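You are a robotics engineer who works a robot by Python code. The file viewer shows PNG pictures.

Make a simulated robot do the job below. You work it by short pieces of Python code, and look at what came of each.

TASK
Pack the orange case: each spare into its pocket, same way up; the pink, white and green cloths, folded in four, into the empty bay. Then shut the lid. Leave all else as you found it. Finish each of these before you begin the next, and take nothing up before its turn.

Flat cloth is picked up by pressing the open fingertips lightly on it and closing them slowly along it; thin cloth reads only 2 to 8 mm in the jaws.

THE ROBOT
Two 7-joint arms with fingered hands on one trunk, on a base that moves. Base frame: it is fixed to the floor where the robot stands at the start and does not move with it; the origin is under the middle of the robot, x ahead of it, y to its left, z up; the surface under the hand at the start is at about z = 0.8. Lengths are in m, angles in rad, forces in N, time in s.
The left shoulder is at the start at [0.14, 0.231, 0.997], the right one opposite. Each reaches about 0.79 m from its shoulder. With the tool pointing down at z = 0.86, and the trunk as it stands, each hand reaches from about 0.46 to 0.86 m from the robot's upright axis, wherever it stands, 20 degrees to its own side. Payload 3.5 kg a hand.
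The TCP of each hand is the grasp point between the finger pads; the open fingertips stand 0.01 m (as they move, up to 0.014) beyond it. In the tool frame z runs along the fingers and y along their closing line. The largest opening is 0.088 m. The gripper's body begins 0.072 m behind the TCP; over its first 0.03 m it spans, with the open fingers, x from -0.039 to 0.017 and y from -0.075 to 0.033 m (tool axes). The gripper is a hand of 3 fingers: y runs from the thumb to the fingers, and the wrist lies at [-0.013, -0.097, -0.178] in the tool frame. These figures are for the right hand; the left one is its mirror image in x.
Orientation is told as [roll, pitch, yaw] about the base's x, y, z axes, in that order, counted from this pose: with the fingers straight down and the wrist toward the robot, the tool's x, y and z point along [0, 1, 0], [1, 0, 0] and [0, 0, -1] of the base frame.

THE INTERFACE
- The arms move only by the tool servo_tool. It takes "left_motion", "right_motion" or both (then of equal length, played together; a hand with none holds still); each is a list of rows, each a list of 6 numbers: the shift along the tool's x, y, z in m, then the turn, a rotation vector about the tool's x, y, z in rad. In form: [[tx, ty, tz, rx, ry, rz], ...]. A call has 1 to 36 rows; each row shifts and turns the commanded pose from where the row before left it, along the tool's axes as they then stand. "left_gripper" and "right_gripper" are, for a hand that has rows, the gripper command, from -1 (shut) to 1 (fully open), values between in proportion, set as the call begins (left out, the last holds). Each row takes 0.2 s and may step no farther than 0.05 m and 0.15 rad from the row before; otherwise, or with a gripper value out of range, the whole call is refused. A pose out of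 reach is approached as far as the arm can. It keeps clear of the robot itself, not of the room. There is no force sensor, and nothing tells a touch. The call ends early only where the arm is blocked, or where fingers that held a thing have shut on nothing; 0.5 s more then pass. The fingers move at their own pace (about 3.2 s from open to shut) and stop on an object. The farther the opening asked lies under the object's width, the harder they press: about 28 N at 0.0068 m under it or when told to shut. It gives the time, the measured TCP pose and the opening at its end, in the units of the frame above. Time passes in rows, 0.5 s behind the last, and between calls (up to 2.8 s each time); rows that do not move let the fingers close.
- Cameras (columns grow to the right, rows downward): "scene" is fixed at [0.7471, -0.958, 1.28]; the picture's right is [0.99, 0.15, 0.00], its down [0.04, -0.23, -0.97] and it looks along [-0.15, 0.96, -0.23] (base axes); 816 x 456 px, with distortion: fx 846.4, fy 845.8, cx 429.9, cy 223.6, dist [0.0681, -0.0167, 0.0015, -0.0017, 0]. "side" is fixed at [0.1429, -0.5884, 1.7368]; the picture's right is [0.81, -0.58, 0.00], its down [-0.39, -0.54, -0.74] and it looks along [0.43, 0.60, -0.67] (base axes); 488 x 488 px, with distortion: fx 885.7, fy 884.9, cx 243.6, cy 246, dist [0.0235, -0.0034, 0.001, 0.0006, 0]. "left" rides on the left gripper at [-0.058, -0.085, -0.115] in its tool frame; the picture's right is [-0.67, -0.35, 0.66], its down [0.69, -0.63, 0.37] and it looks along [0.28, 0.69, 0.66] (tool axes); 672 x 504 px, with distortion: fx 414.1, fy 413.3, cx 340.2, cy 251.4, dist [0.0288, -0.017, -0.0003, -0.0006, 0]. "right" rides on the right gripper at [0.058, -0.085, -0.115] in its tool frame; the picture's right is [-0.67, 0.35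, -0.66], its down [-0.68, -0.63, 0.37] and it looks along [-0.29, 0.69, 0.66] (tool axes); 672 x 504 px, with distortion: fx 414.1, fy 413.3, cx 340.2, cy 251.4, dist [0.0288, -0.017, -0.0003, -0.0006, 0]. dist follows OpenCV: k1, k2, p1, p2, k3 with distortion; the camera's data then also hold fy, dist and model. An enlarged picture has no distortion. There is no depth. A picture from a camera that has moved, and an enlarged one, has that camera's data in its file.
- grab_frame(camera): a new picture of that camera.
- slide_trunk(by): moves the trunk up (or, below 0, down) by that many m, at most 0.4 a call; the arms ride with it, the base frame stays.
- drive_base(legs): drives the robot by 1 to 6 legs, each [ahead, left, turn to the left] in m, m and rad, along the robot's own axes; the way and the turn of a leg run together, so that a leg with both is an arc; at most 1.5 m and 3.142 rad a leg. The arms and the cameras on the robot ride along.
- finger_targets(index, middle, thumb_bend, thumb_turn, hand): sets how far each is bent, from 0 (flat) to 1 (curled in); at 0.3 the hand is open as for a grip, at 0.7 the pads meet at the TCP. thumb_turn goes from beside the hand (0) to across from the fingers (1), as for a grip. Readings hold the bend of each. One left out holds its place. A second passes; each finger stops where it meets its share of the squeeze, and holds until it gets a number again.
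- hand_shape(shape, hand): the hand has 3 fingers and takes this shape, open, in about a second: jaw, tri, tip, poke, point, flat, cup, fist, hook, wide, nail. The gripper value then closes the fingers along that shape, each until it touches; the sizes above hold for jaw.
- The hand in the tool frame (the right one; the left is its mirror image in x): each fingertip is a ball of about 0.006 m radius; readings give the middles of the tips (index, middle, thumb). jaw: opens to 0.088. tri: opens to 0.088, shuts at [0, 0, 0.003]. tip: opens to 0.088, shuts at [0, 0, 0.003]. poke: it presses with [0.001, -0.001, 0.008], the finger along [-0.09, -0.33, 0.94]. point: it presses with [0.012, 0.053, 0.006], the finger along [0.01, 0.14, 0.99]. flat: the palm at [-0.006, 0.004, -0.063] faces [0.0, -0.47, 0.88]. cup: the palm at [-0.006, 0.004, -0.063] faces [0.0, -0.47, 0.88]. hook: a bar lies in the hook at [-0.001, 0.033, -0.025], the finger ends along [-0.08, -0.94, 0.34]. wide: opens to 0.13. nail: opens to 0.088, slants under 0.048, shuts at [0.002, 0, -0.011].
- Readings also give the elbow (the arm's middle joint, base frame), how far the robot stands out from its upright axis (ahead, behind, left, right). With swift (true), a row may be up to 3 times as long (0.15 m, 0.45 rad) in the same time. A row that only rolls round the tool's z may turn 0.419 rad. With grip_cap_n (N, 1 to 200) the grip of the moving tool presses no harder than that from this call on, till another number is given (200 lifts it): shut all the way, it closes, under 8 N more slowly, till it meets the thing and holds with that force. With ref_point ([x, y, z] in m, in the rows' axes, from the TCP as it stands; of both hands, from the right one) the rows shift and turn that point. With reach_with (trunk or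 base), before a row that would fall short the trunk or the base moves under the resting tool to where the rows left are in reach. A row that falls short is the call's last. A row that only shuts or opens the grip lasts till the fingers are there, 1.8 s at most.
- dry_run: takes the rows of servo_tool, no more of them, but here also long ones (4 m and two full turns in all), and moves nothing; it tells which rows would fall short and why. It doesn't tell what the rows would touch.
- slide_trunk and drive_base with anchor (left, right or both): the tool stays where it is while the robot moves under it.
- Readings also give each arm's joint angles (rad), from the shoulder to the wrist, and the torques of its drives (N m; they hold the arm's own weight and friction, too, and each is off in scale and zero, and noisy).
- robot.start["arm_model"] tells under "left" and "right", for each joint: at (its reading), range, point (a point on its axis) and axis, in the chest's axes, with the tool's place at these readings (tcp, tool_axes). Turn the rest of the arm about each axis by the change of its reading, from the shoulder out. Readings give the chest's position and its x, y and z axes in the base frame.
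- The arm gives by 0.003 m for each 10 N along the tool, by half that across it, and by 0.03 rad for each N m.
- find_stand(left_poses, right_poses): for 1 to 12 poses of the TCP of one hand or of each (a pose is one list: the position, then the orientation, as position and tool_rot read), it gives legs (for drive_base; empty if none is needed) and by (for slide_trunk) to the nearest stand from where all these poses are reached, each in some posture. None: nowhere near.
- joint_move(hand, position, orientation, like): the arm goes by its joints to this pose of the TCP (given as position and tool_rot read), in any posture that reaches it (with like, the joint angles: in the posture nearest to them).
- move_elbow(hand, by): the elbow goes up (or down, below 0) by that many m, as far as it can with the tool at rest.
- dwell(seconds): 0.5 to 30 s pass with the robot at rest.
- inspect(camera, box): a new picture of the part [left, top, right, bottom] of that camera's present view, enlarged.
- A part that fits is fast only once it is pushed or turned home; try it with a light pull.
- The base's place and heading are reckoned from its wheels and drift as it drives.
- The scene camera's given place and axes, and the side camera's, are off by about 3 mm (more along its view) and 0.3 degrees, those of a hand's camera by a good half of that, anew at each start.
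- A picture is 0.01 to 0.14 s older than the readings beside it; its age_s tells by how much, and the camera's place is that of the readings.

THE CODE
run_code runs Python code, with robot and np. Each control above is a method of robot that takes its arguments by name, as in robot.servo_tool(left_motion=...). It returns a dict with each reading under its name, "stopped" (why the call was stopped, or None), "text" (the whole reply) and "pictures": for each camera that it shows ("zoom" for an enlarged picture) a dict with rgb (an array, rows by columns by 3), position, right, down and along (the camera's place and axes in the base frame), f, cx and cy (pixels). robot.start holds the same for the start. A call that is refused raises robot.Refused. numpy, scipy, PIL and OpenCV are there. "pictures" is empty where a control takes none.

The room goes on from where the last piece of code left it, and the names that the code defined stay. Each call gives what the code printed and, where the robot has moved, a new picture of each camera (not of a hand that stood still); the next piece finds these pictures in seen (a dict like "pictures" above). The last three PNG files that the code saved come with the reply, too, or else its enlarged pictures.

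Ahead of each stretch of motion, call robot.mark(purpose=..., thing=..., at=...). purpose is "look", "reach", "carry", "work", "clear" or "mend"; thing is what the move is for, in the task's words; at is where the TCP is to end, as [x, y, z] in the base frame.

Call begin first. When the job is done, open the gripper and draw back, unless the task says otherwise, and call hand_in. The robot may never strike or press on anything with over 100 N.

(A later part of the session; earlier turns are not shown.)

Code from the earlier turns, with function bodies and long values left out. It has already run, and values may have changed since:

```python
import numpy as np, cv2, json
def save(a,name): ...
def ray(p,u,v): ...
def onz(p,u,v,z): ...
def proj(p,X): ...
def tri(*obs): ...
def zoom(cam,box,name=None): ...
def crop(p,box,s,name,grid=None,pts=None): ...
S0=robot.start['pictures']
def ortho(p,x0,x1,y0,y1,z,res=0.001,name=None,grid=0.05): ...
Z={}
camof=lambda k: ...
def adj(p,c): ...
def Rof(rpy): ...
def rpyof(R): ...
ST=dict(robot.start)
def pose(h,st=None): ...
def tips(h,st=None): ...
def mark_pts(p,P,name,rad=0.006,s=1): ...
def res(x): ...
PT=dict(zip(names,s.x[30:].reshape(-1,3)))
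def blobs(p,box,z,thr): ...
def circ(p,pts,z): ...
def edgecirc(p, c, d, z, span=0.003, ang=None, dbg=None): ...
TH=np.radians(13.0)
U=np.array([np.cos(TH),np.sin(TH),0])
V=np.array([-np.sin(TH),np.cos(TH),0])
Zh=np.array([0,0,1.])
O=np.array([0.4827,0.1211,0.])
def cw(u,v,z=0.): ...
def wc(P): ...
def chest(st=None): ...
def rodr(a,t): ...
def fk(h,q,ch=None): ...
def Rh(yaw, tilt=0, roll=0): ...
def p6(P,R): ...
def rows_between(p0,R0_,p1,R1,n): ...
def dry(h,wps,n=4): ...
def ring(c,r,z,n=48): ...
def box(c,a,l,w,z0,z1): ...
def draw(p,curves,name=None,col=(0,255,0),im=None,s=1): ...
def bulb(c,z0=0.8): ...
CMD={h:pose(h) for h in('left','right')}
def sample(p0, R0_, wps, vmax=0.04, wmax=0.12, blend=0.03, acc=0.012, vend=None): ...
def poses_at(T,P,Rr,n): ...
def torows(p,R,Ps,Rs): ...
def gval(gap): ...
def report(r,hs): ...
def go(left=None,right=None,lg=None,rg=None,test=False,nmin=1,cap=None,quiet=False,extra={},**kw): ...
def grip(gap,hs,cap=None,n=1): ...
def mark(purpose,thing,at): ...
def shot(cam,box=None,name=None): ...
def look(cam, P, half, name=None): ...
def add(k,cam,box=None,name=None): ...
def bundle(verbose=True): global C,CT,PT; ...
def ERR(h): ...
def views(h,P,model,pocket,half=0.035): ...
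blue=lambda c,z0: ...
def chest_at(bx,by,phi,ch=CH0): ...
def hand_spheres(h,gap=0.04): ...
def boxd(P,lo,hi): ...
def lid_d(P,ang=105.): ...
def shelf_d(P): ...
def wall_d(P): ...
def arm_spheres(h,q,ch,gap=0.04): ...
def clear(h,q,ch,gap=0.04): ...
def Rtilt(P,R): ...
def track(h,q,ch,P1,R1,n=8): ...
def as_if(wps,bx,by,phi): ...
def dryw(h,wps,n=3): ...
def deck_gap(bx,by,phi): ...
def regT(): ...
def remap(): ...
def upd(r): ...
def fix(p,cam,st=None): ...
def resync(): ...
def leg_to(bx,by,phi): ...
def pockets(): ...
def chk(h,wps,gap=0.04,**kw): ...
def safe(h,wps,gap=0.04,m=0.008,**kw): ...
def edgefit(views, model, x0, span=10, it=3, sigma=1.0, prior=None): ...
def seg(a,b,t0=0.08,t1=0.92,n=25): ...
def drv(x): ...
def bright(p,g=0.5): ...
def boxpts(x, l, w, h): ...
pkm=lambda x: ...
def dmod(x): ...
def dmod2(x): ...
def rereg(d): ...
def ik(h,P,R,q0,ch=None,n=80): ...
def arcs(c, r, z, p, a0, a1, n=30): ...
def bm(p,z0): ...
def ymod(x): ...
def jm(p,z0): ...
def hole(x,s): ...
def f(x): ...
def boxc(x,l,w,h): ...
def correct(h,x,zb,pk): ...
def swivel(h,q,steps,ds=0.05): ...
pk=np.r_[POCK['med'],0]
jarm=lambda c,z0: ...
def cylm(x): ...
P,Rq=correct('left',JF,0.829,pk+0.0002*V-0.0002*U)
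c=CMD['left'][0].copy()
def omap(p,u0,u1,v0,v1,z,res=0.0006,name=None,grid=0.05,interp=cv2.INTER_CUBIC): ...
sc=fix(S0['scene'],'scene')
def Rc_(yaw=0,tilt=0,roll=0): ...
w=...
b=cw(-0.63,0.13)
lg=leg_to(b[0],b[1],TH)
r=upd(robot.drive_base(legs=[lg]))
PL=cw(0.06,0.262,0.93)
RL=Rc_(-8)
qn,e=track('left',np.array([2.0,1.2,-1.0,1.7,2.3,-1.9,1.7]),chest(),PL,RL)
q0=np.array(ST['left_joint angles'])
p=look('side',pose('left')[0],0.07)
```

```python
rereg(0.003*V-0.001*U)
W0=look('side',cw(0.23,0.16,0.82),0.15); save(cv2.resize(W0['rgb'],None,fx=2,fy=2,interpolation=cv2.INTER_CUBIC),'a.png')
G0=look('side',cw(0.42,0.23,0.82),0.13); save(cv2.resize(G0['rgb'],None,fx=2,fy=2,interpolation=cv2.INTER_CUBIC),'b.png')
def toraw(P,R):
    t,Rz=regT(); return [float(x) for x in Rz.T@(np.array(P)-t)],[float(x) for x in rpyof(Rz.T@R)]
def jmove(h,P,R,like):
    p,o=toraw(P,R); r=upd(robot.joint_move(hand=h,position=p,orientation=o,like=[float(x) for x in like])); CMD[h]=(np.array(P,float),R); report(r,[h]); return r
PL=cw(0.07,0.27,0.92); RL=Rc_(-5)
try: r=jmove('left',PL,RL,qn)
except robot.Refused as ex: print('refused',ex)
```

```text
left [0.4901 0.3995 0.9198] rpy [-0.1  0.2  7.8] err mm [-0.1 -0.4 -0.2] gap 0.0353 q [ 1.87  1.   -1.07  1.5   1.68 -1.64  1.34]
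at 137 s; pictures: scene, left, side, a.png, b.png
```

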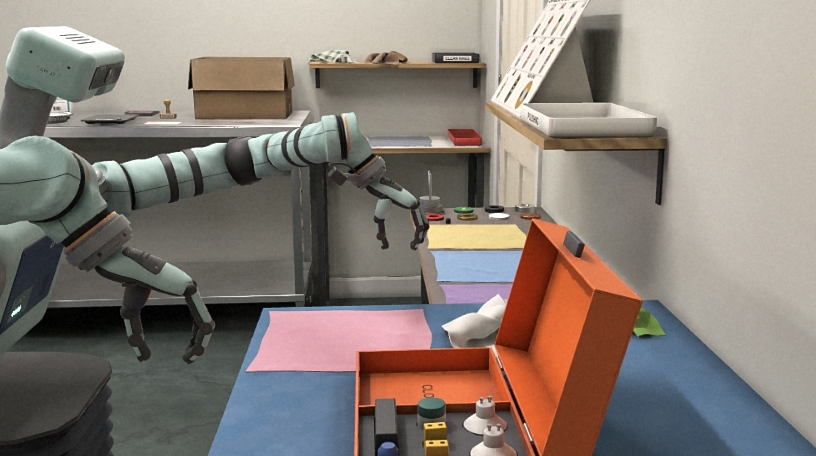

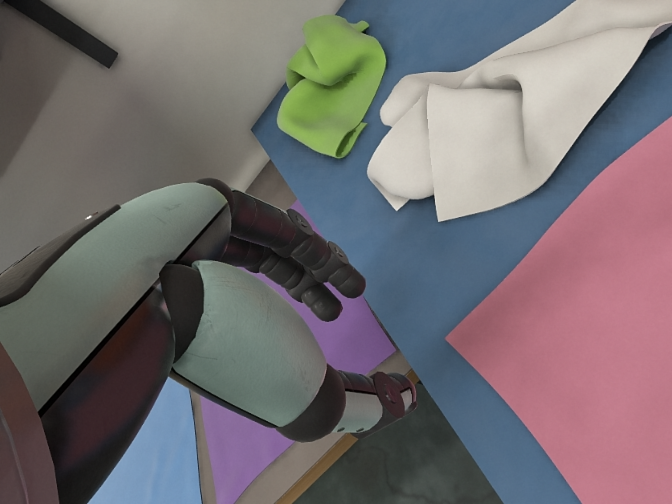

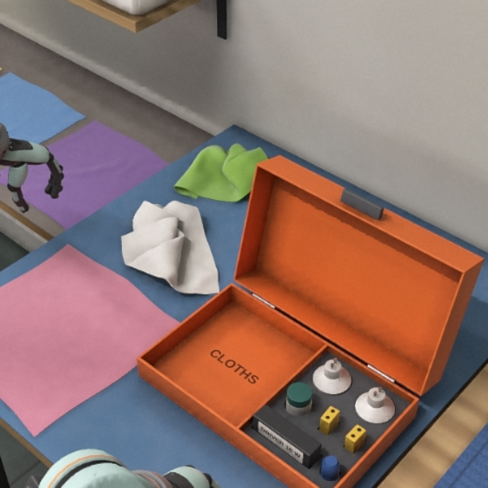

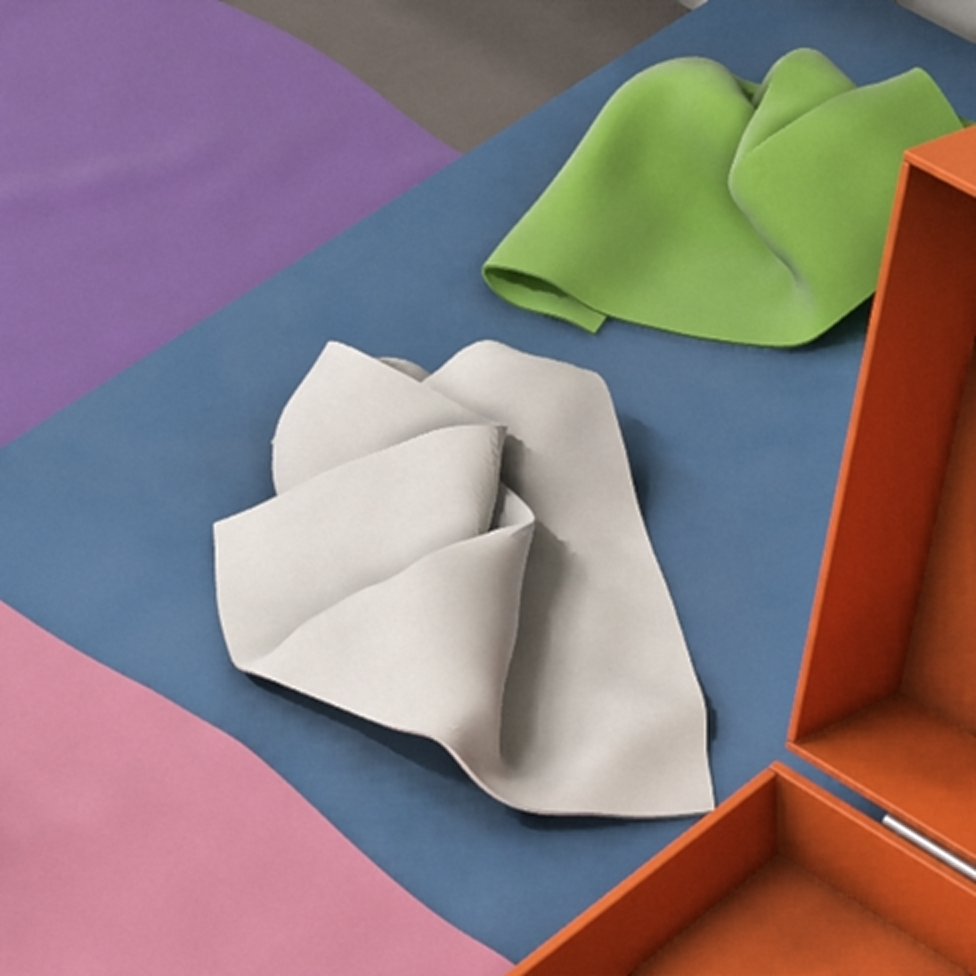

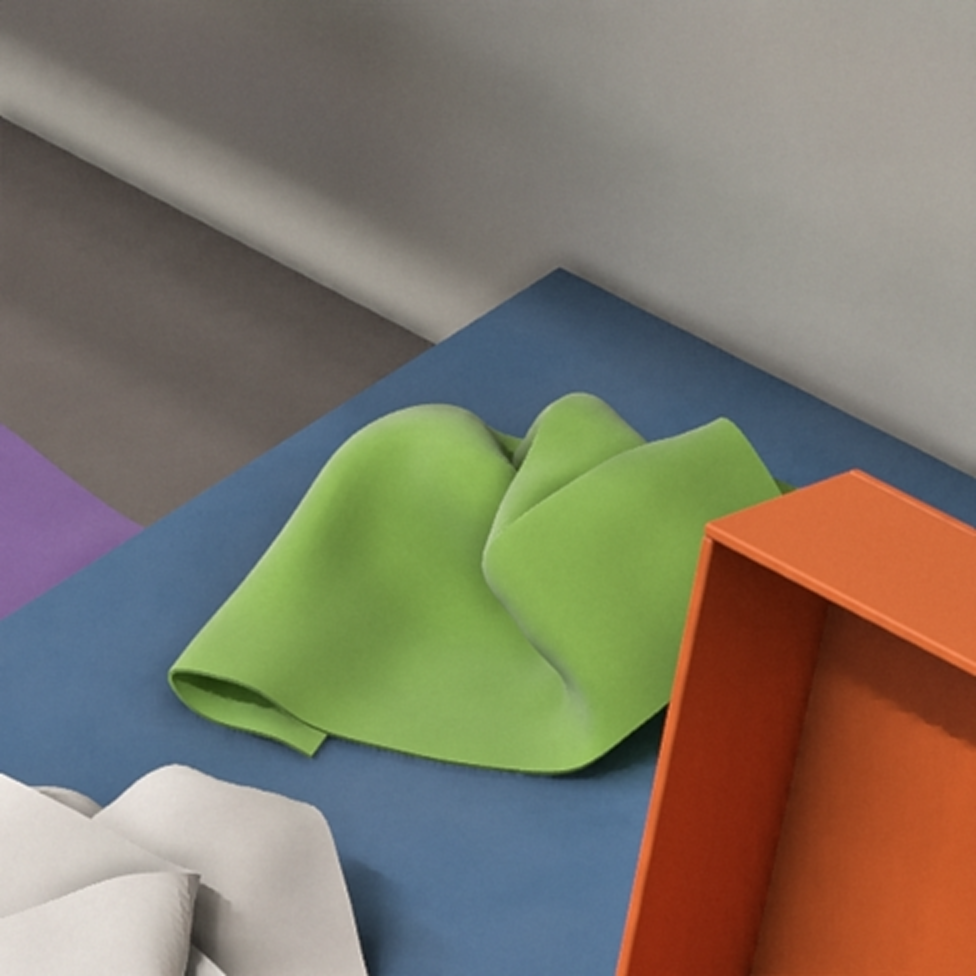

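```python
WL=shot('left',[350,0,672,242]); GL=shot('left',[250,0,420,170])
p=shot('left'); print('fl corner',wc(onz(p,446,339,0.802)).round(4))
Rg=Rc_(0,-1)
gl=cw(0.083,0.262); gr=cw(0.081,0.043)
wl=[(gl+[0,0,0.87],Rg),(gl+[0,0,0.828],Rg)]; wr=[(cw(-0.05,-0.05,0.93),Rc_(0)),(gr+[0,0,0.89],Rg),(gr+[0,0,0.828],Rg)]
chk('right',wr); r=go(left=wl,right=wr,test=True); assert 'short' not in r['text']
go(left=wl,right=wr,lg=0.030,rg=0.030)
for h,n in(('left','a.png'),('right','b.png')):
    p=shot(h); im=omap(p,-0.0,0.2,-0.03,0.33,0.802,res=0.0005,grid=0.02)
    for t in wc(tips(h)): cv2.circle(im,(int((0.33-t[1])/0.0005),int((0.2-t[0])/0.0005)),12,(0,255,0),1)
    save(im,n); print(h,wc(tips(h)).round(4),ST[h+'_joint torques'])
```

```text
fl corner [0.1085 0.2736 0.802 ]
right lid (np.float64(0.074), 'sphere', 6, 'row', 13) shelf 0.355 lowest arm 0.886 ikerr 0.000 [ 2.15  0.81 -1.77  1.42 -2.16  1.14 -2.22]
15 rows: every row is in reach
left [0.5052 0.395  0.8287] rpy [ 0.1 -0.7 12.9] err mm [ 0.5 -0.   0.7] gap 0.0307 q [ 1.73  0.93 -1.14  1.5   1.44 -1.52  1.47]
right [0.5531 0.1816 0.8279] rpy [-0.  -1.1 12.9] err mm [ 1.1  0.4 -0.1] gap 0.0301 q [ 1.86  0.8  -1.29  1.42 -2.53  1.46 -2.45]
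left [[0.1045 0.2563 0.8256]
 [0.1039 0.2704 0.8252]
 [0.0612 0.2628 0.8268]] [14.59, 3.86, 5.39, -0.14, -0.21, 0.03, 0.04]
right [[0.1031 0.0475 0.8258]
 [0.1031 0.033  0.8249]
 [0.0603 0.0426 0.8249]] [14.92, 4.5, 5.99, -0.98, -0.3, -0.27, 0.16]
at 141 s; pictures: scene, right, left, side, a.png, b.png
```

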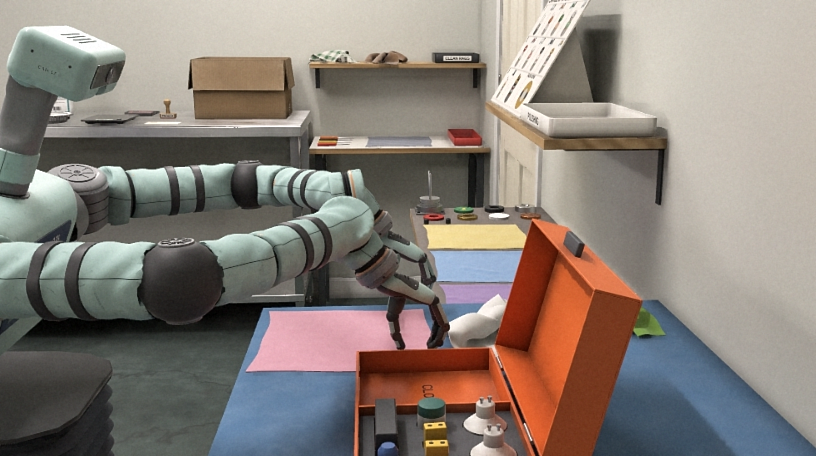

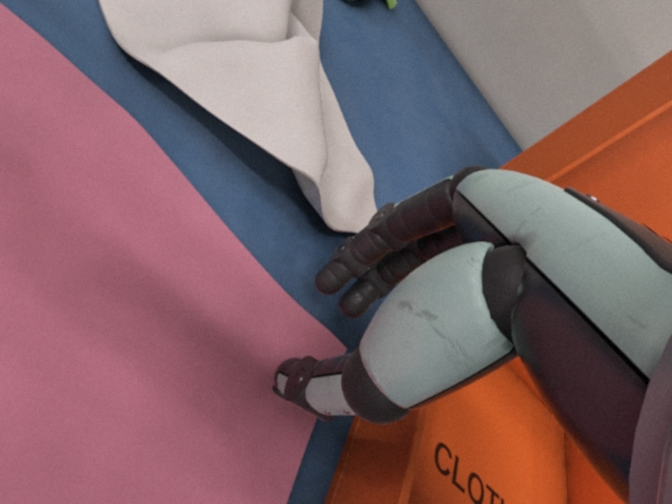

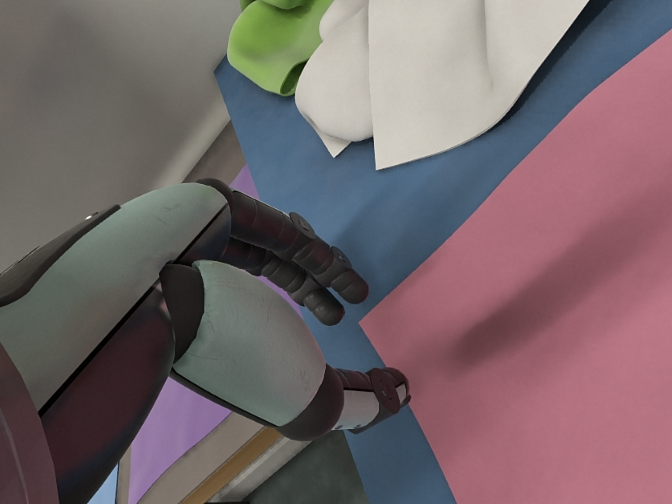

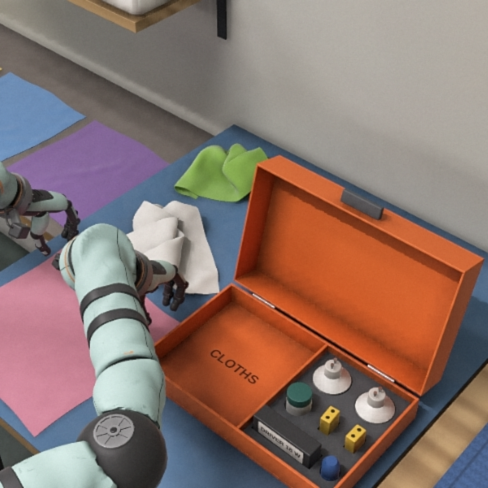

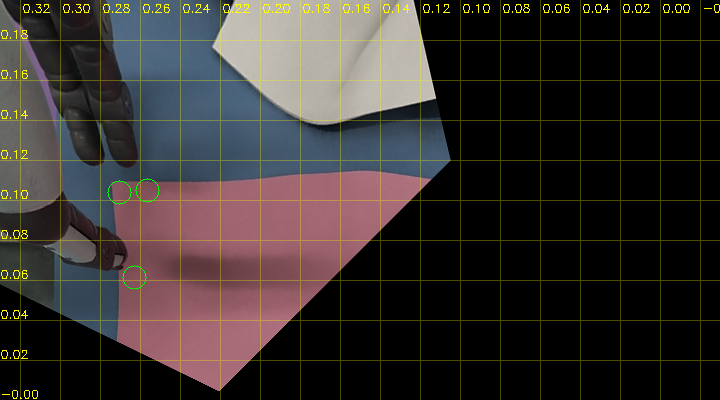

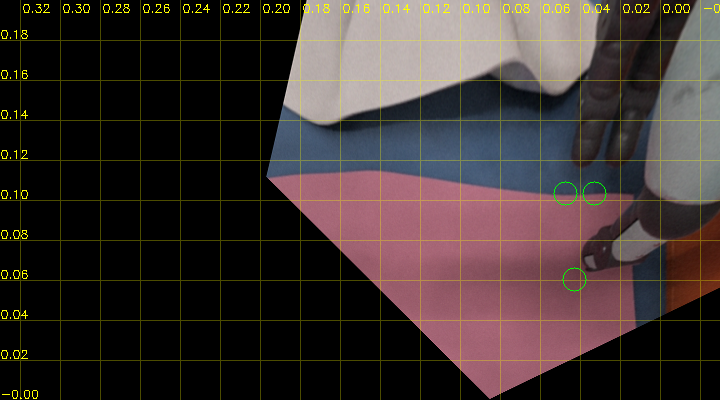

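```python
rereg(0.005*V)
gl=cw(0.0825,0.260); gr=cw(0.076,0.040); el=ERR('left'); er=ERR('right')
go(left=[(gl+[0,0,0.816]-el,Rg),(gl+[0,0,0.809]-el,Rg)],right=[(gr+[0,0,0.816]-er,Rg),(gr+[0,0,0.809]-er,Rg)],vmax=0.006,acc=0.004,blend=0.003)
for h in CMD: print(h,wc(tips(h)).round(4),ST[h+'_joint torques'])
a=look('left',gl+[0,0,0.81],0.04);b=look('right',gr+[0,0,0.81],0.04); save(np.hstack([a['rgb'],b['rgb']]),'a.png')
p=look('scene',gl+[0,0,0.82],0.05,'b.png')
```

```text
left [0.504  0.3925 0.8104] rpy [ 0.1 -0.7 12.9] err mm [-0.  -0.6  2.1] gap 0.031 q [ 1.7   0.9  -1.15  1.5   1.4  -1.5   1.49]
right [0.5474 0.1768 0.8109] rpy [ 0.  -1.2 12.9] err mm [ 0.8 -0.   1.8] gap 0.0304 q [ 1.82  0.82 -1.3   1.46 -2.55  1.44 -2.41]
left [[0.1029 0.2541 0.8073]
 [0.1022 0.2682 0.8069]
 [0.0607 0.2592 0.8084]] [12.88, 3.01, 4.01, 0.03, 0.16, 0.0, 0.04]
right [[0.0966 0.0441 0.8088]
 [0.0964 0.03   0.8073]
 [0.0534 0.0394 0.8075]] [12.88, 3.23, 4.85, -1.06, 0.01, -0.07, 0.1]
at 142 s; pictures: scene, right, left, side, a.png, b.png
```

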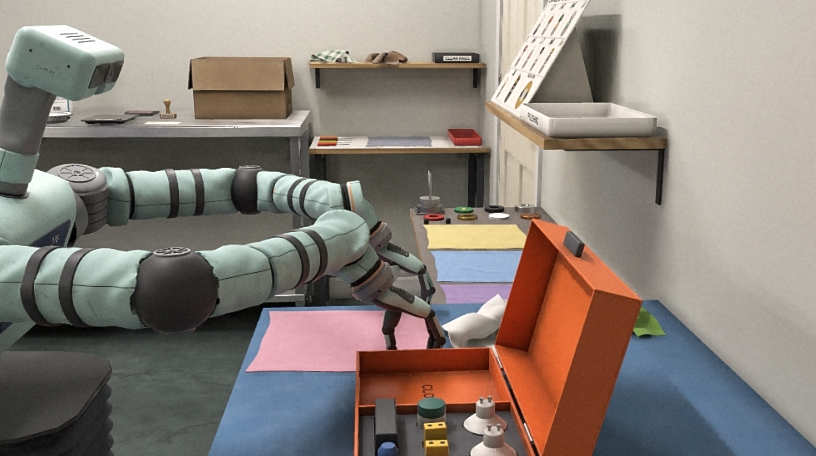

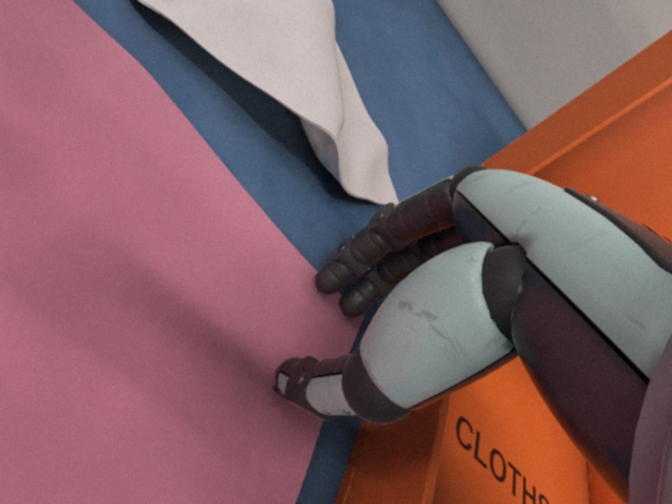

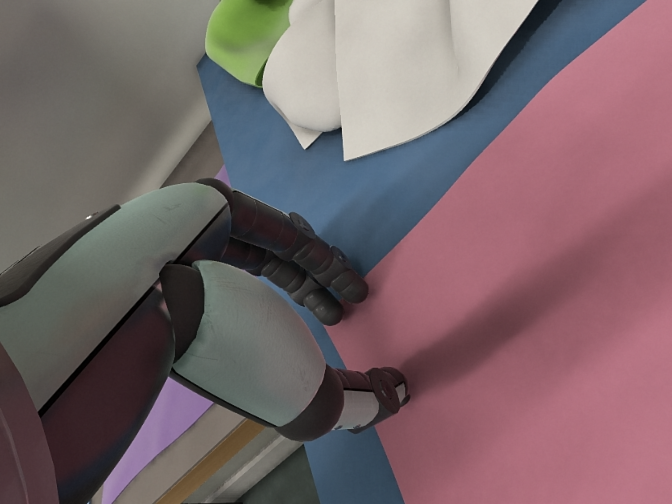

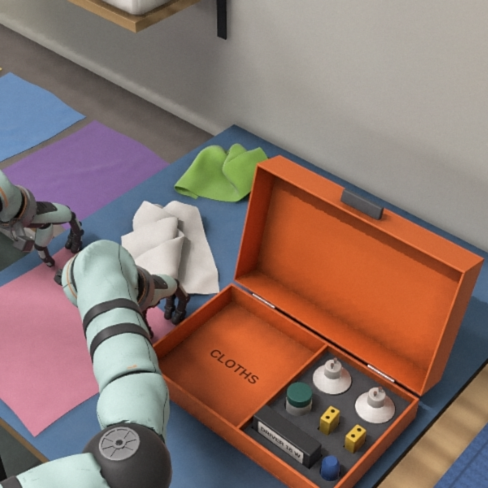

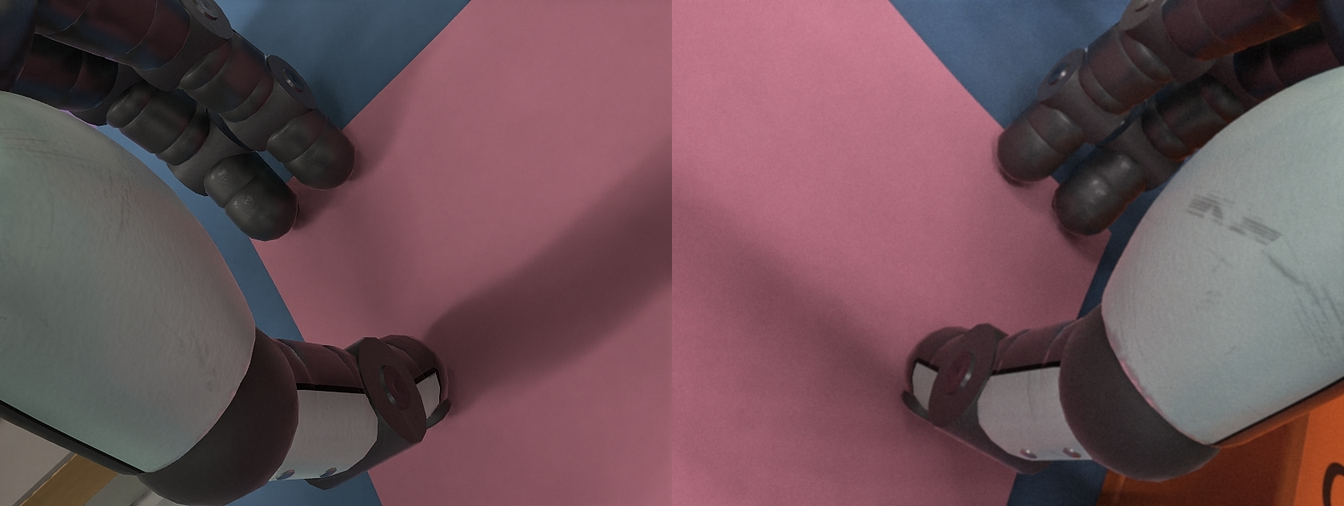

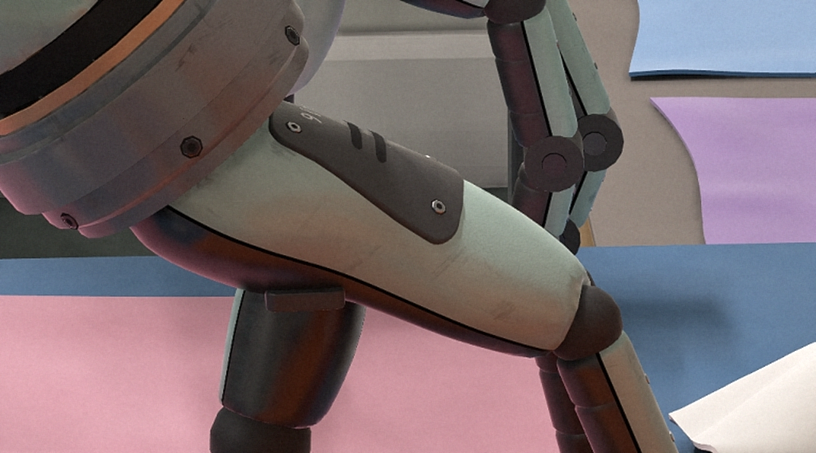

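```python
grip(0,['left','right'],cap=7)
def hands(name='a.png',half=0.045):
    ims=[look(h,pose(h)[0],half)['rgb'] for h in('left','right')]; save(np.hstack(ims),name)
hands()
for h in CMD: print(ST[h+'_joint torques'])
```

```text
left [0.5039 0.3922 0.8111] rpy [ 0.  -0.7 12.9] err mm [-0.1 -0.9  2.8] gap 0.0015 q [ 1.7   0.9  -1.15  1.5   1.4  -1.5   1.49]
right [0.547  0.1766 0.8113] rpy [-0.  -1.2 13. ] err mm [ 0.4 -0.2  2.2] gap 0.0 q [ 1.82  0.83 -1.3   1.47 -2.55  1.44 -2.42]
  tips [[-0.0052, -0.0012, 0.0016], [0.0094, 0.0004, 0.0025], [0.0013, -0.0111, 0.0018]]
  tips [[0.004, -0.0019, 0.0017], [-0.0107, 0.0014, 0.0034], [-0.0002, -0.0139, 0.0032]]
[11.94, 3.62, 3.83, -0.15, 0.06, 0.03, -0.04]
[11.66, 4.24, 4.42, -0.83, -0.05, -0.05, 0.13]
at 144 s; pictures: scene, right, left, side, a.png
```

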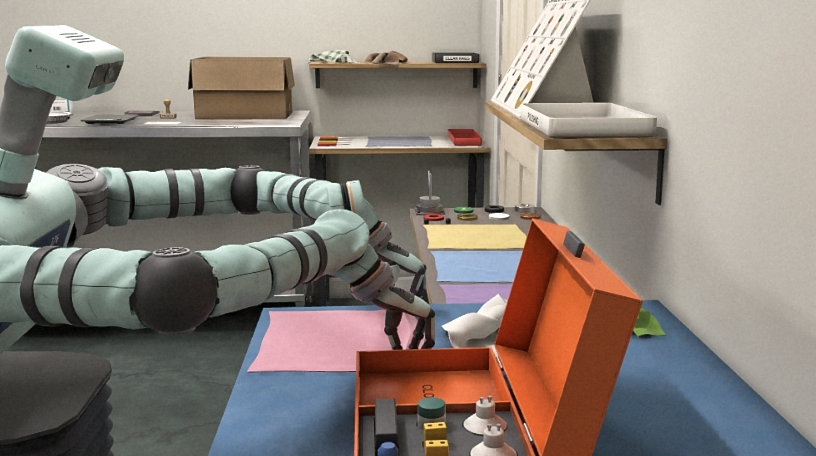

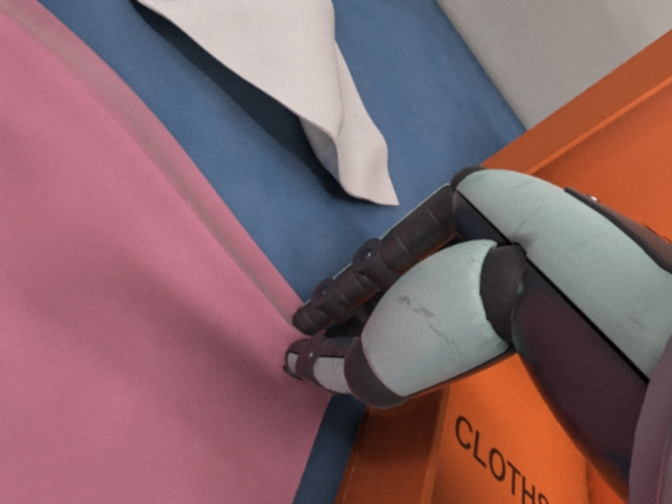

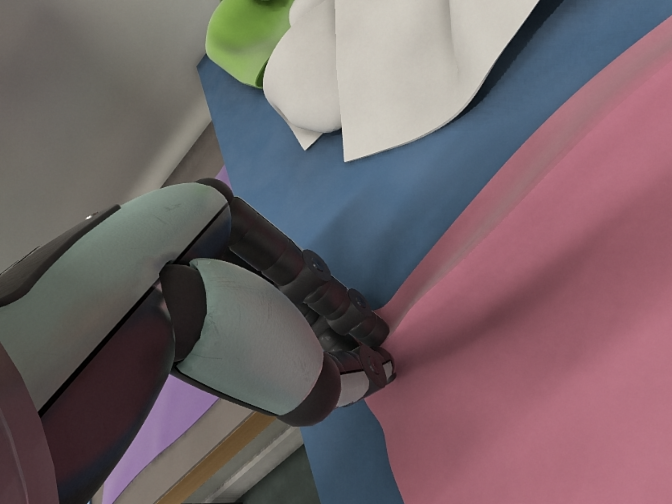

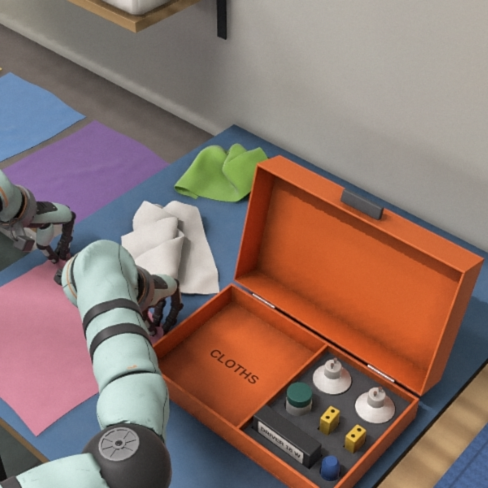

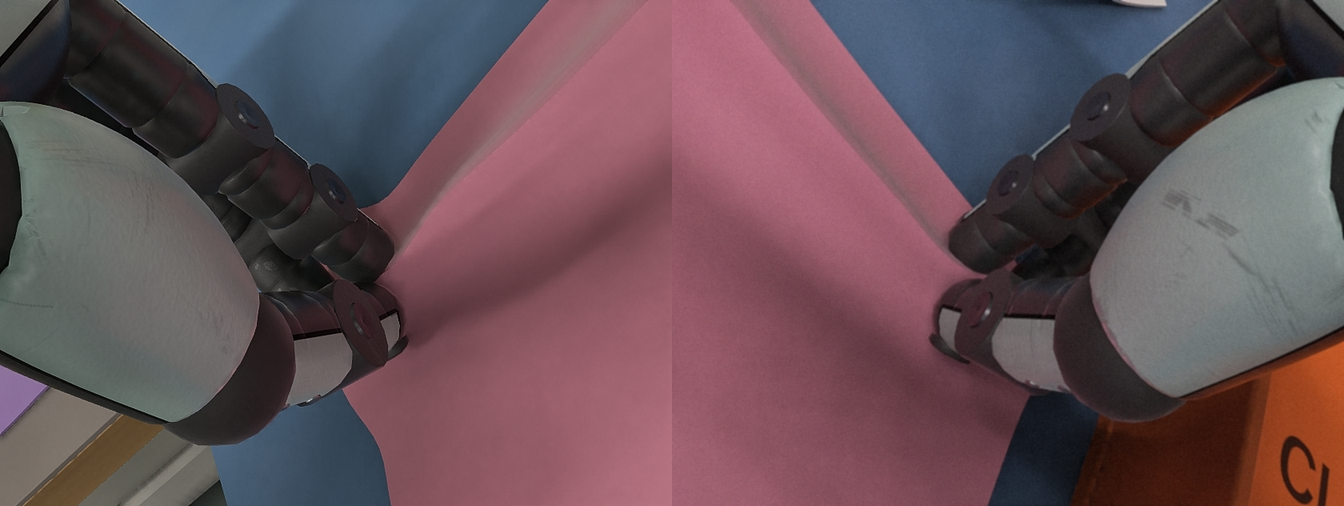

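```python
mark('work','pink cloth',cw(-0.11,0.26,0.82))
cl=CMD['left'][0].copy(); cr=CMD['right'][0].copy()
d=0.032*Zh-0.008*U
go(left=[(cl+d,Rg)],right=[(cr+d,Rg)],vmax=0.01,acc=0.004,cap=15)
hands(); print(ST['left_fingertips'],ST['right_fingertips'])
look('scene',cw(0.03,0.15,0.83),0.09,'b.png');
```

```text
left [0.4976 0.3911 0.8351] rpy [ 0.  -0.8 12.9] err mm [ 1.4 -0.2 -5.2] gap 0.0 q [ 1.74  0.93 -1.13  1.54  1.46 -1.56  1.51]
right [0.5411 0.1755 0.8354] rpy [-0.  -1.1 12.9] err mm [ 2.3  0.5 -5.7] gap 0.0 q [ 1.87  0.85 -1.3   1.5  -2.52  1.48 -2.43]
STOPPED stopped in row 4 (left hand): the held thing left the tool; the commanded pose is now the measured one
time_s: 145.5
left_position: [0.5004, 0.3871, 0.8351]
left_tool_rot: [0.0, -0.014, 0.225]
left_finger_gap: 0.0
left_shape: jaw
left_bend: [0.73, 0.72, 0.66, 1.0]
left_fingertips: [[-0.0039, -0.005, 0.0011], [0.0069, -0.0011, 0.0031], [0.0024, -0.0068, 0.0001]]
left_joint angles: [1.74, 0.93, -1.133, 1.538, 1.457, -1.559, 1.511]
left_joint torques: [14.38, 4.24, 5.3, -0.29, -0.18, -0.05, 0.0]
left_elbow: [0.172, 0.555, 0.991]
right_position: [0.5439, 0.1715, 0.8354]
right_tool_rot: [0.0, -0.019, 
Traceback (most recent call last):
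  File "code76", line 4, in <module>
    go(left=[(cl+d,Rg)],right=[(cr+d,Rg)],vmax=0.01,acc=0.004,cap=15)
    ~~^^^^^^^^^^^^^^^^^^^^^^^^^^^^^^^^^^^^^^^^^^^^^^^^^^^^^^^^^^^^^^^
  File "code17", line 78, in go
    raise RuntimeError('stopped')
RuntimeError: stopped
at 145 s; pictures: scene, right, left, side
```

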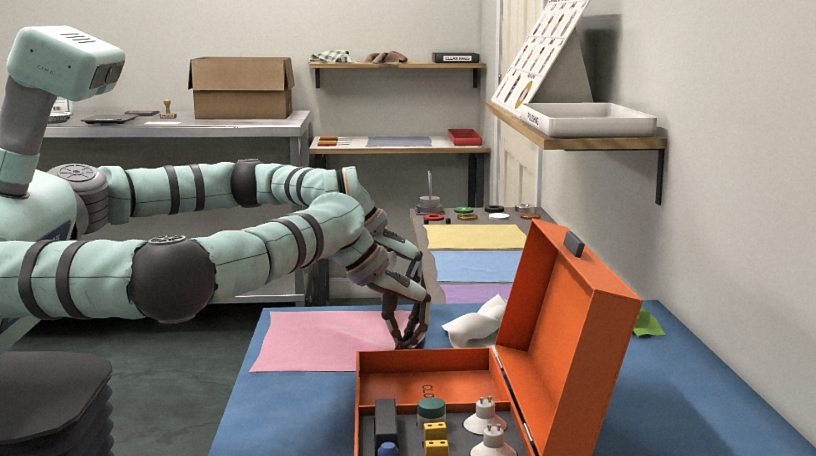

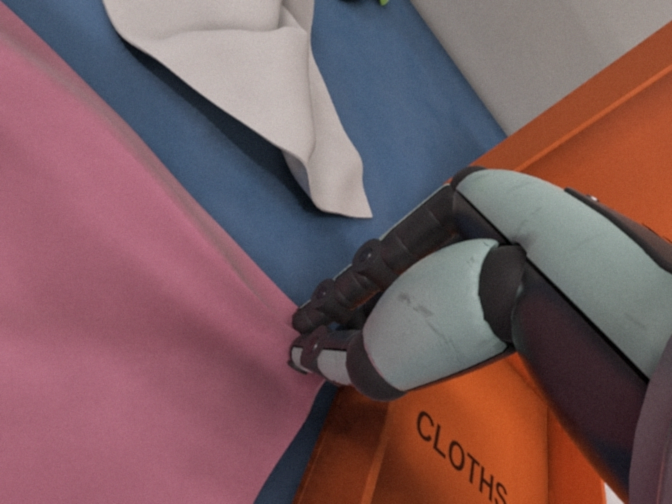

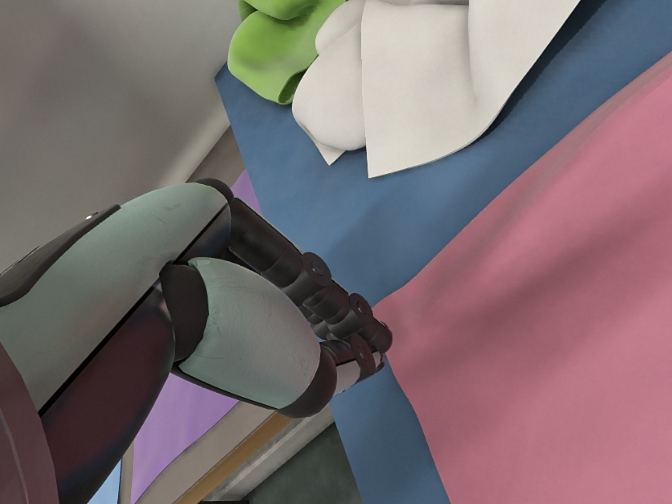

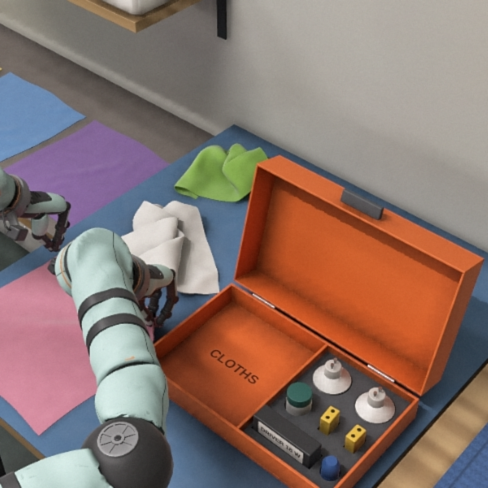

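```python
hands(); print(ST['left_fingertips'],ST['right_fingertips'])
look('scene',cw(0.05,0.15,0.83),0.07,'b.png'); look('side',cw(0.05,0.2,0.82),0.12,'c.png');
```

```text
[[-0.0039, -0.005, 0.0011], [0.0069, -0.0011, 0.0031], [0.0024, -0.0068, 0.0001]] [[0.0063, -0.0017, 0.0024], [-0.0104, -0.0027, 0.0023], [0.0003, -0.0113, 0.003]]
at 145 s; pictures: a.png, b.png, c.png
```

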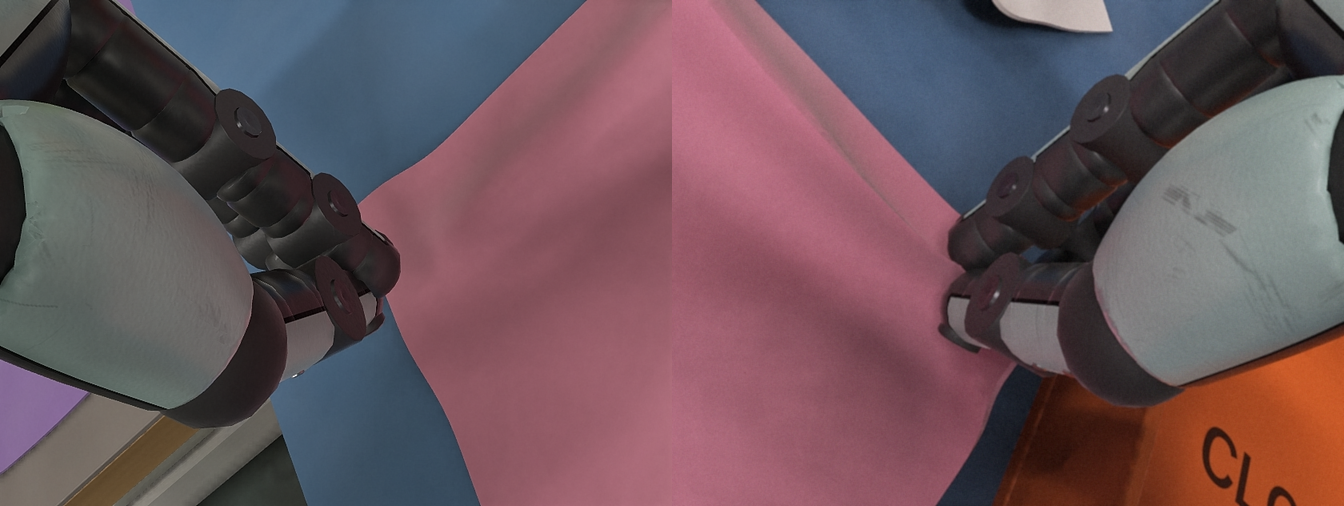

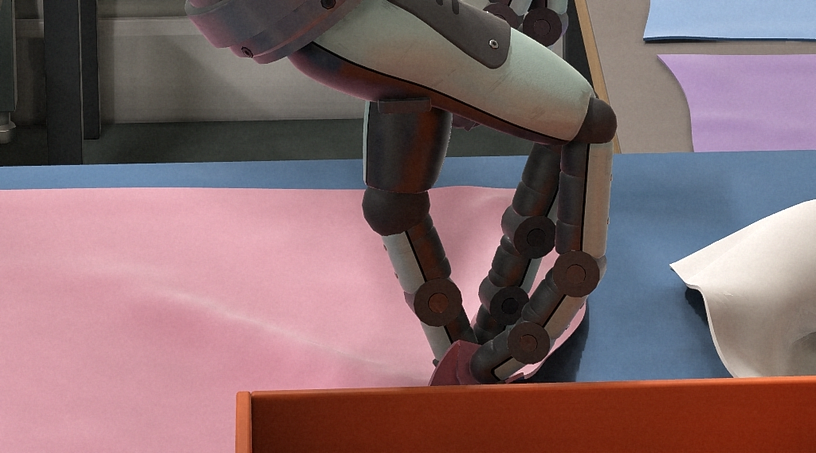

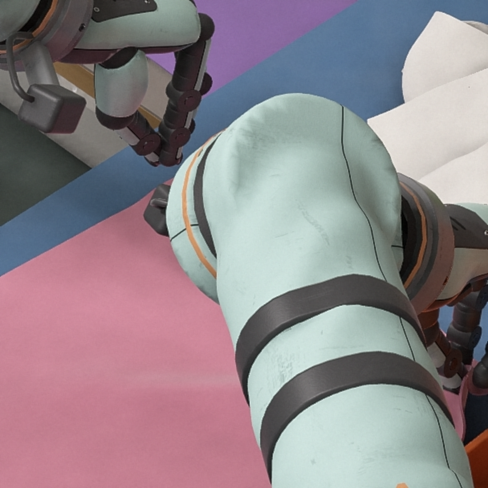

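```python
def handmap(h,name,u0,u1,v0,v1,z=0.802,res=0.0005):
    p=shot(h); im=omap(p,u0,u1,v0,v1,z,res=res,grid=0.02)
    for t in wc(tips(h)): cv2.circle(im,(int((v1-t[1])/res),int((u1-t[0])/res)),int(0.006/res),(0,255,0),1)
    if name: save(im,name)
    return im
handmap('left','a.png',-0.02,0.16,0.12,0.33)
for h in CMD: print(h,wc(CMD[h][0]).round(4),wc(pose(h)[0]).round(4),ST[h+'_bend'])
print(ST['time_s'])
```

```text
left [0.0753 0.2597 0.8351] [0.0753 0.2597 0.8351] [0.73, 0.72, 0.66, 1.0]
right [0.0692 0.0398 0.8354] [0.0692 0.0398 0.8354] [0.71, 0.72, 0.66, 1.0]
145.5
at 145 s; pictures: a.png
```

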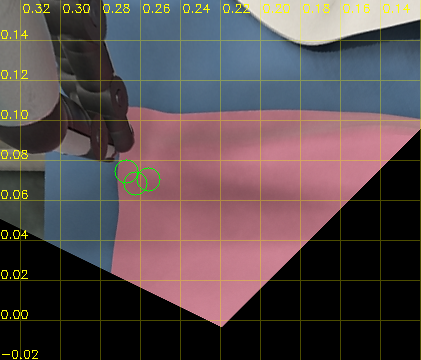

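```python
gl=cw(0.072,0.251)
mark('mend','pink cloth',gl+[0,0,0.809])
go(left=[(gl+[0,0,0.826],Rg)],lg=0.047,nmin=8,vmax=0.01)
el=ERR('left')
go(left=[(gl+[0,0,0.809]-el*[1,1,0],Rg)],vmax=0.006,acc=0.004)
print(wc(tips('left')).round(4),ST['left_joint torques'])
a=look('left',gl+[0,0,0.81],0.05)
grip(0,'left',cap=7)
b=look('left',gl+[0,0,0.81],0.05); save(np.hstack([a['rgb'],b['rgb']]),'a.png')
look('side',gl+[0,0,0.815],0.05,'b.png');
```

```text
left [0.4964 0.3818 0.8256] rpy [ 0.1 -0.7 12.9] err mm [ 0.  -0.1 -0.4] gap 0.0477 q [ 1.73  0.91 -1.14  1.55  1.44 -1.56  1.54]
left [0.4963 0.3816 0.8105] rpy [ 0.1 -0.7 12.9] err mm [-0.  -0.4  1.5] gap 0.048 q [ 1.7   0.9  -1.15  1.55  1.4  -1.53  1.54]
[[0.1014 0.2453 0.8072]
 [0.1013 0.2605 0.8078]
 [0.0401 0.2511 0.809 ]] [13.02, 3.36, 4.79, -0.06, -0.12, 0.12, 0.0]
left [0.4959 0.3811 0.8101] rpy [-0.  -1.1 12.9] err mm [-0.4 -0.9  1.1] gap 0.0043 q [ 1.7   0.9  -1.15  1.55  1.39 -1.53  1.55]
  tips [[-0.0041, -0.0033, 0.002], [0.009, -0.0025, 0.0033], [0.0002, -0.0165, 0.0016]]
at 151 s; pictures: scene, left, side, a.png, b.png
```

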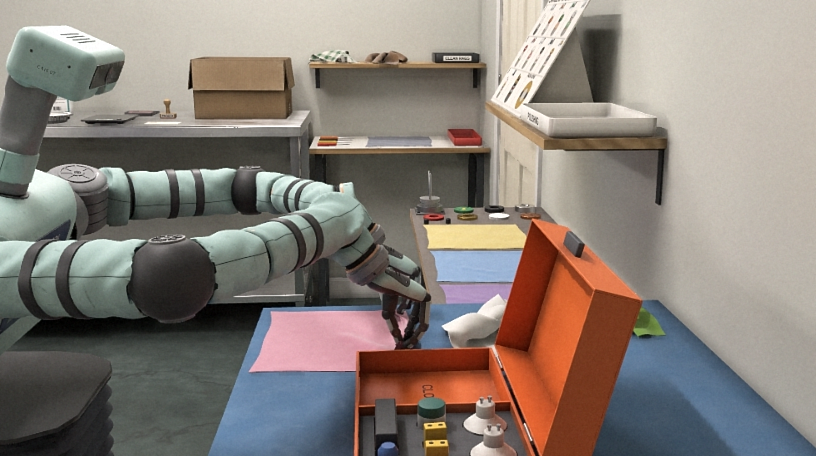

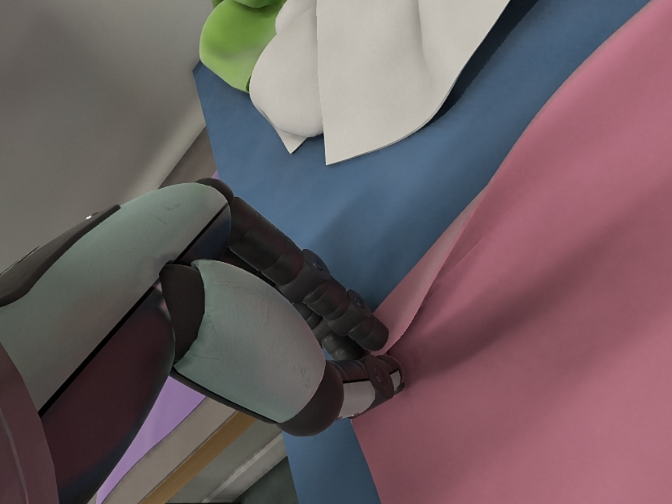

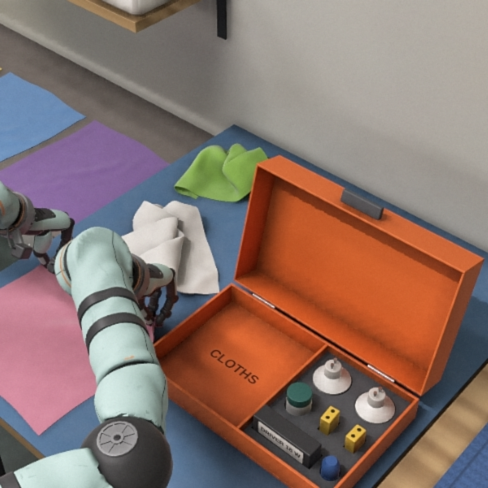

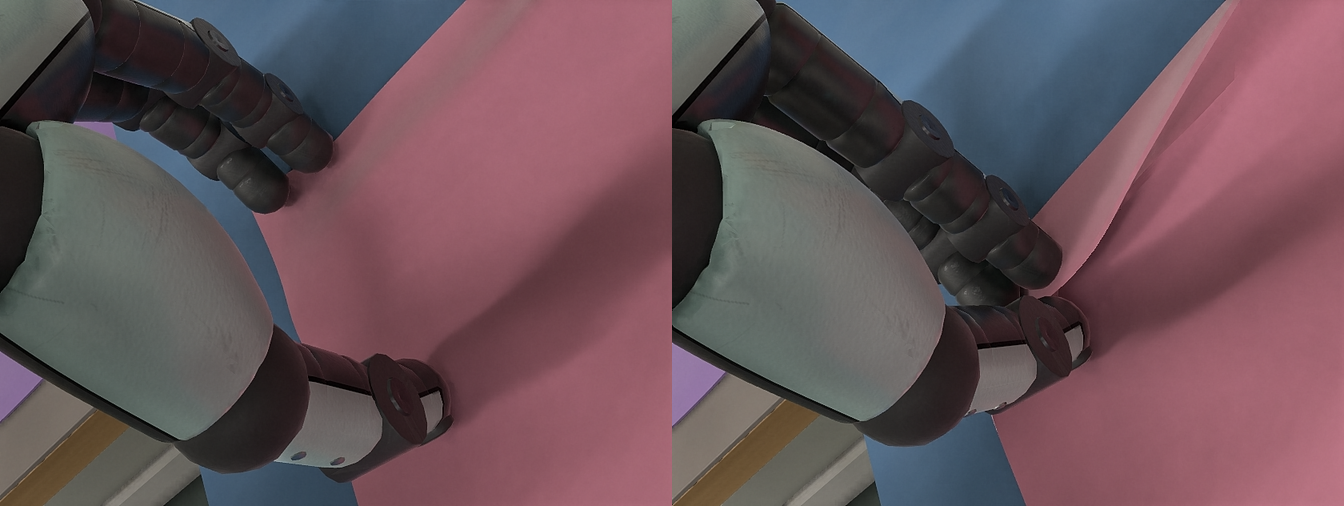

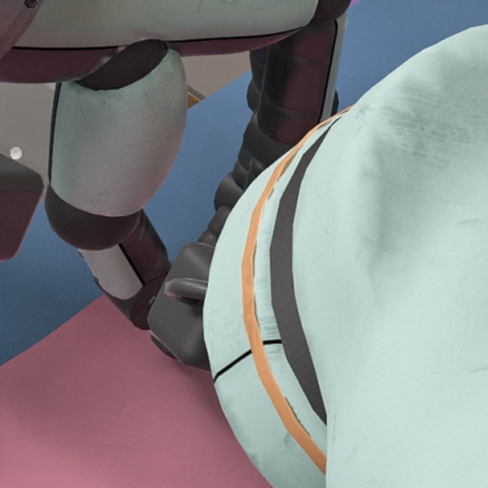

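```python
mark('work','pink cloth',cw(-0.08,0.255,0.825))
p=shot('side'); 
wl=[(cw(0.062,0.252,0.84),Rg),(cw(0.02,0.256,0.868),Rc_(0,-8))]; wr=[(cw(0.06,0.04,0.845),Rg),(cw(0.01,0.042,0.872),Rc_(0,-8))]
go(left=wl,right=wr,vmax=0.014,acc=0.005,blend=0.02)
hands(half=0.07); look('scene',cw(-0.02,0.15,0.83),0.10,'b.png');
```

```text
left [0.4447 0.3751 0.8679] rpy [-0.2 -7.8 12.9] err mm [ 0.1  0.  -0.1] gap 0.0003 q [ 1.75  1.06 -1.12  1.89  1.42 -1.68  1.78]
right [0.4827 0.1637 0.8718] rpy [ 0. -8. 13.] err mm [-0.3 -0.6 -0.2] gap 0.0 q [ 1.93  1.   -1.32  1.87 -2.66  1.61 -2.24]
at 154 s; pictures: scene, right, left, side, a.png, b.png
```

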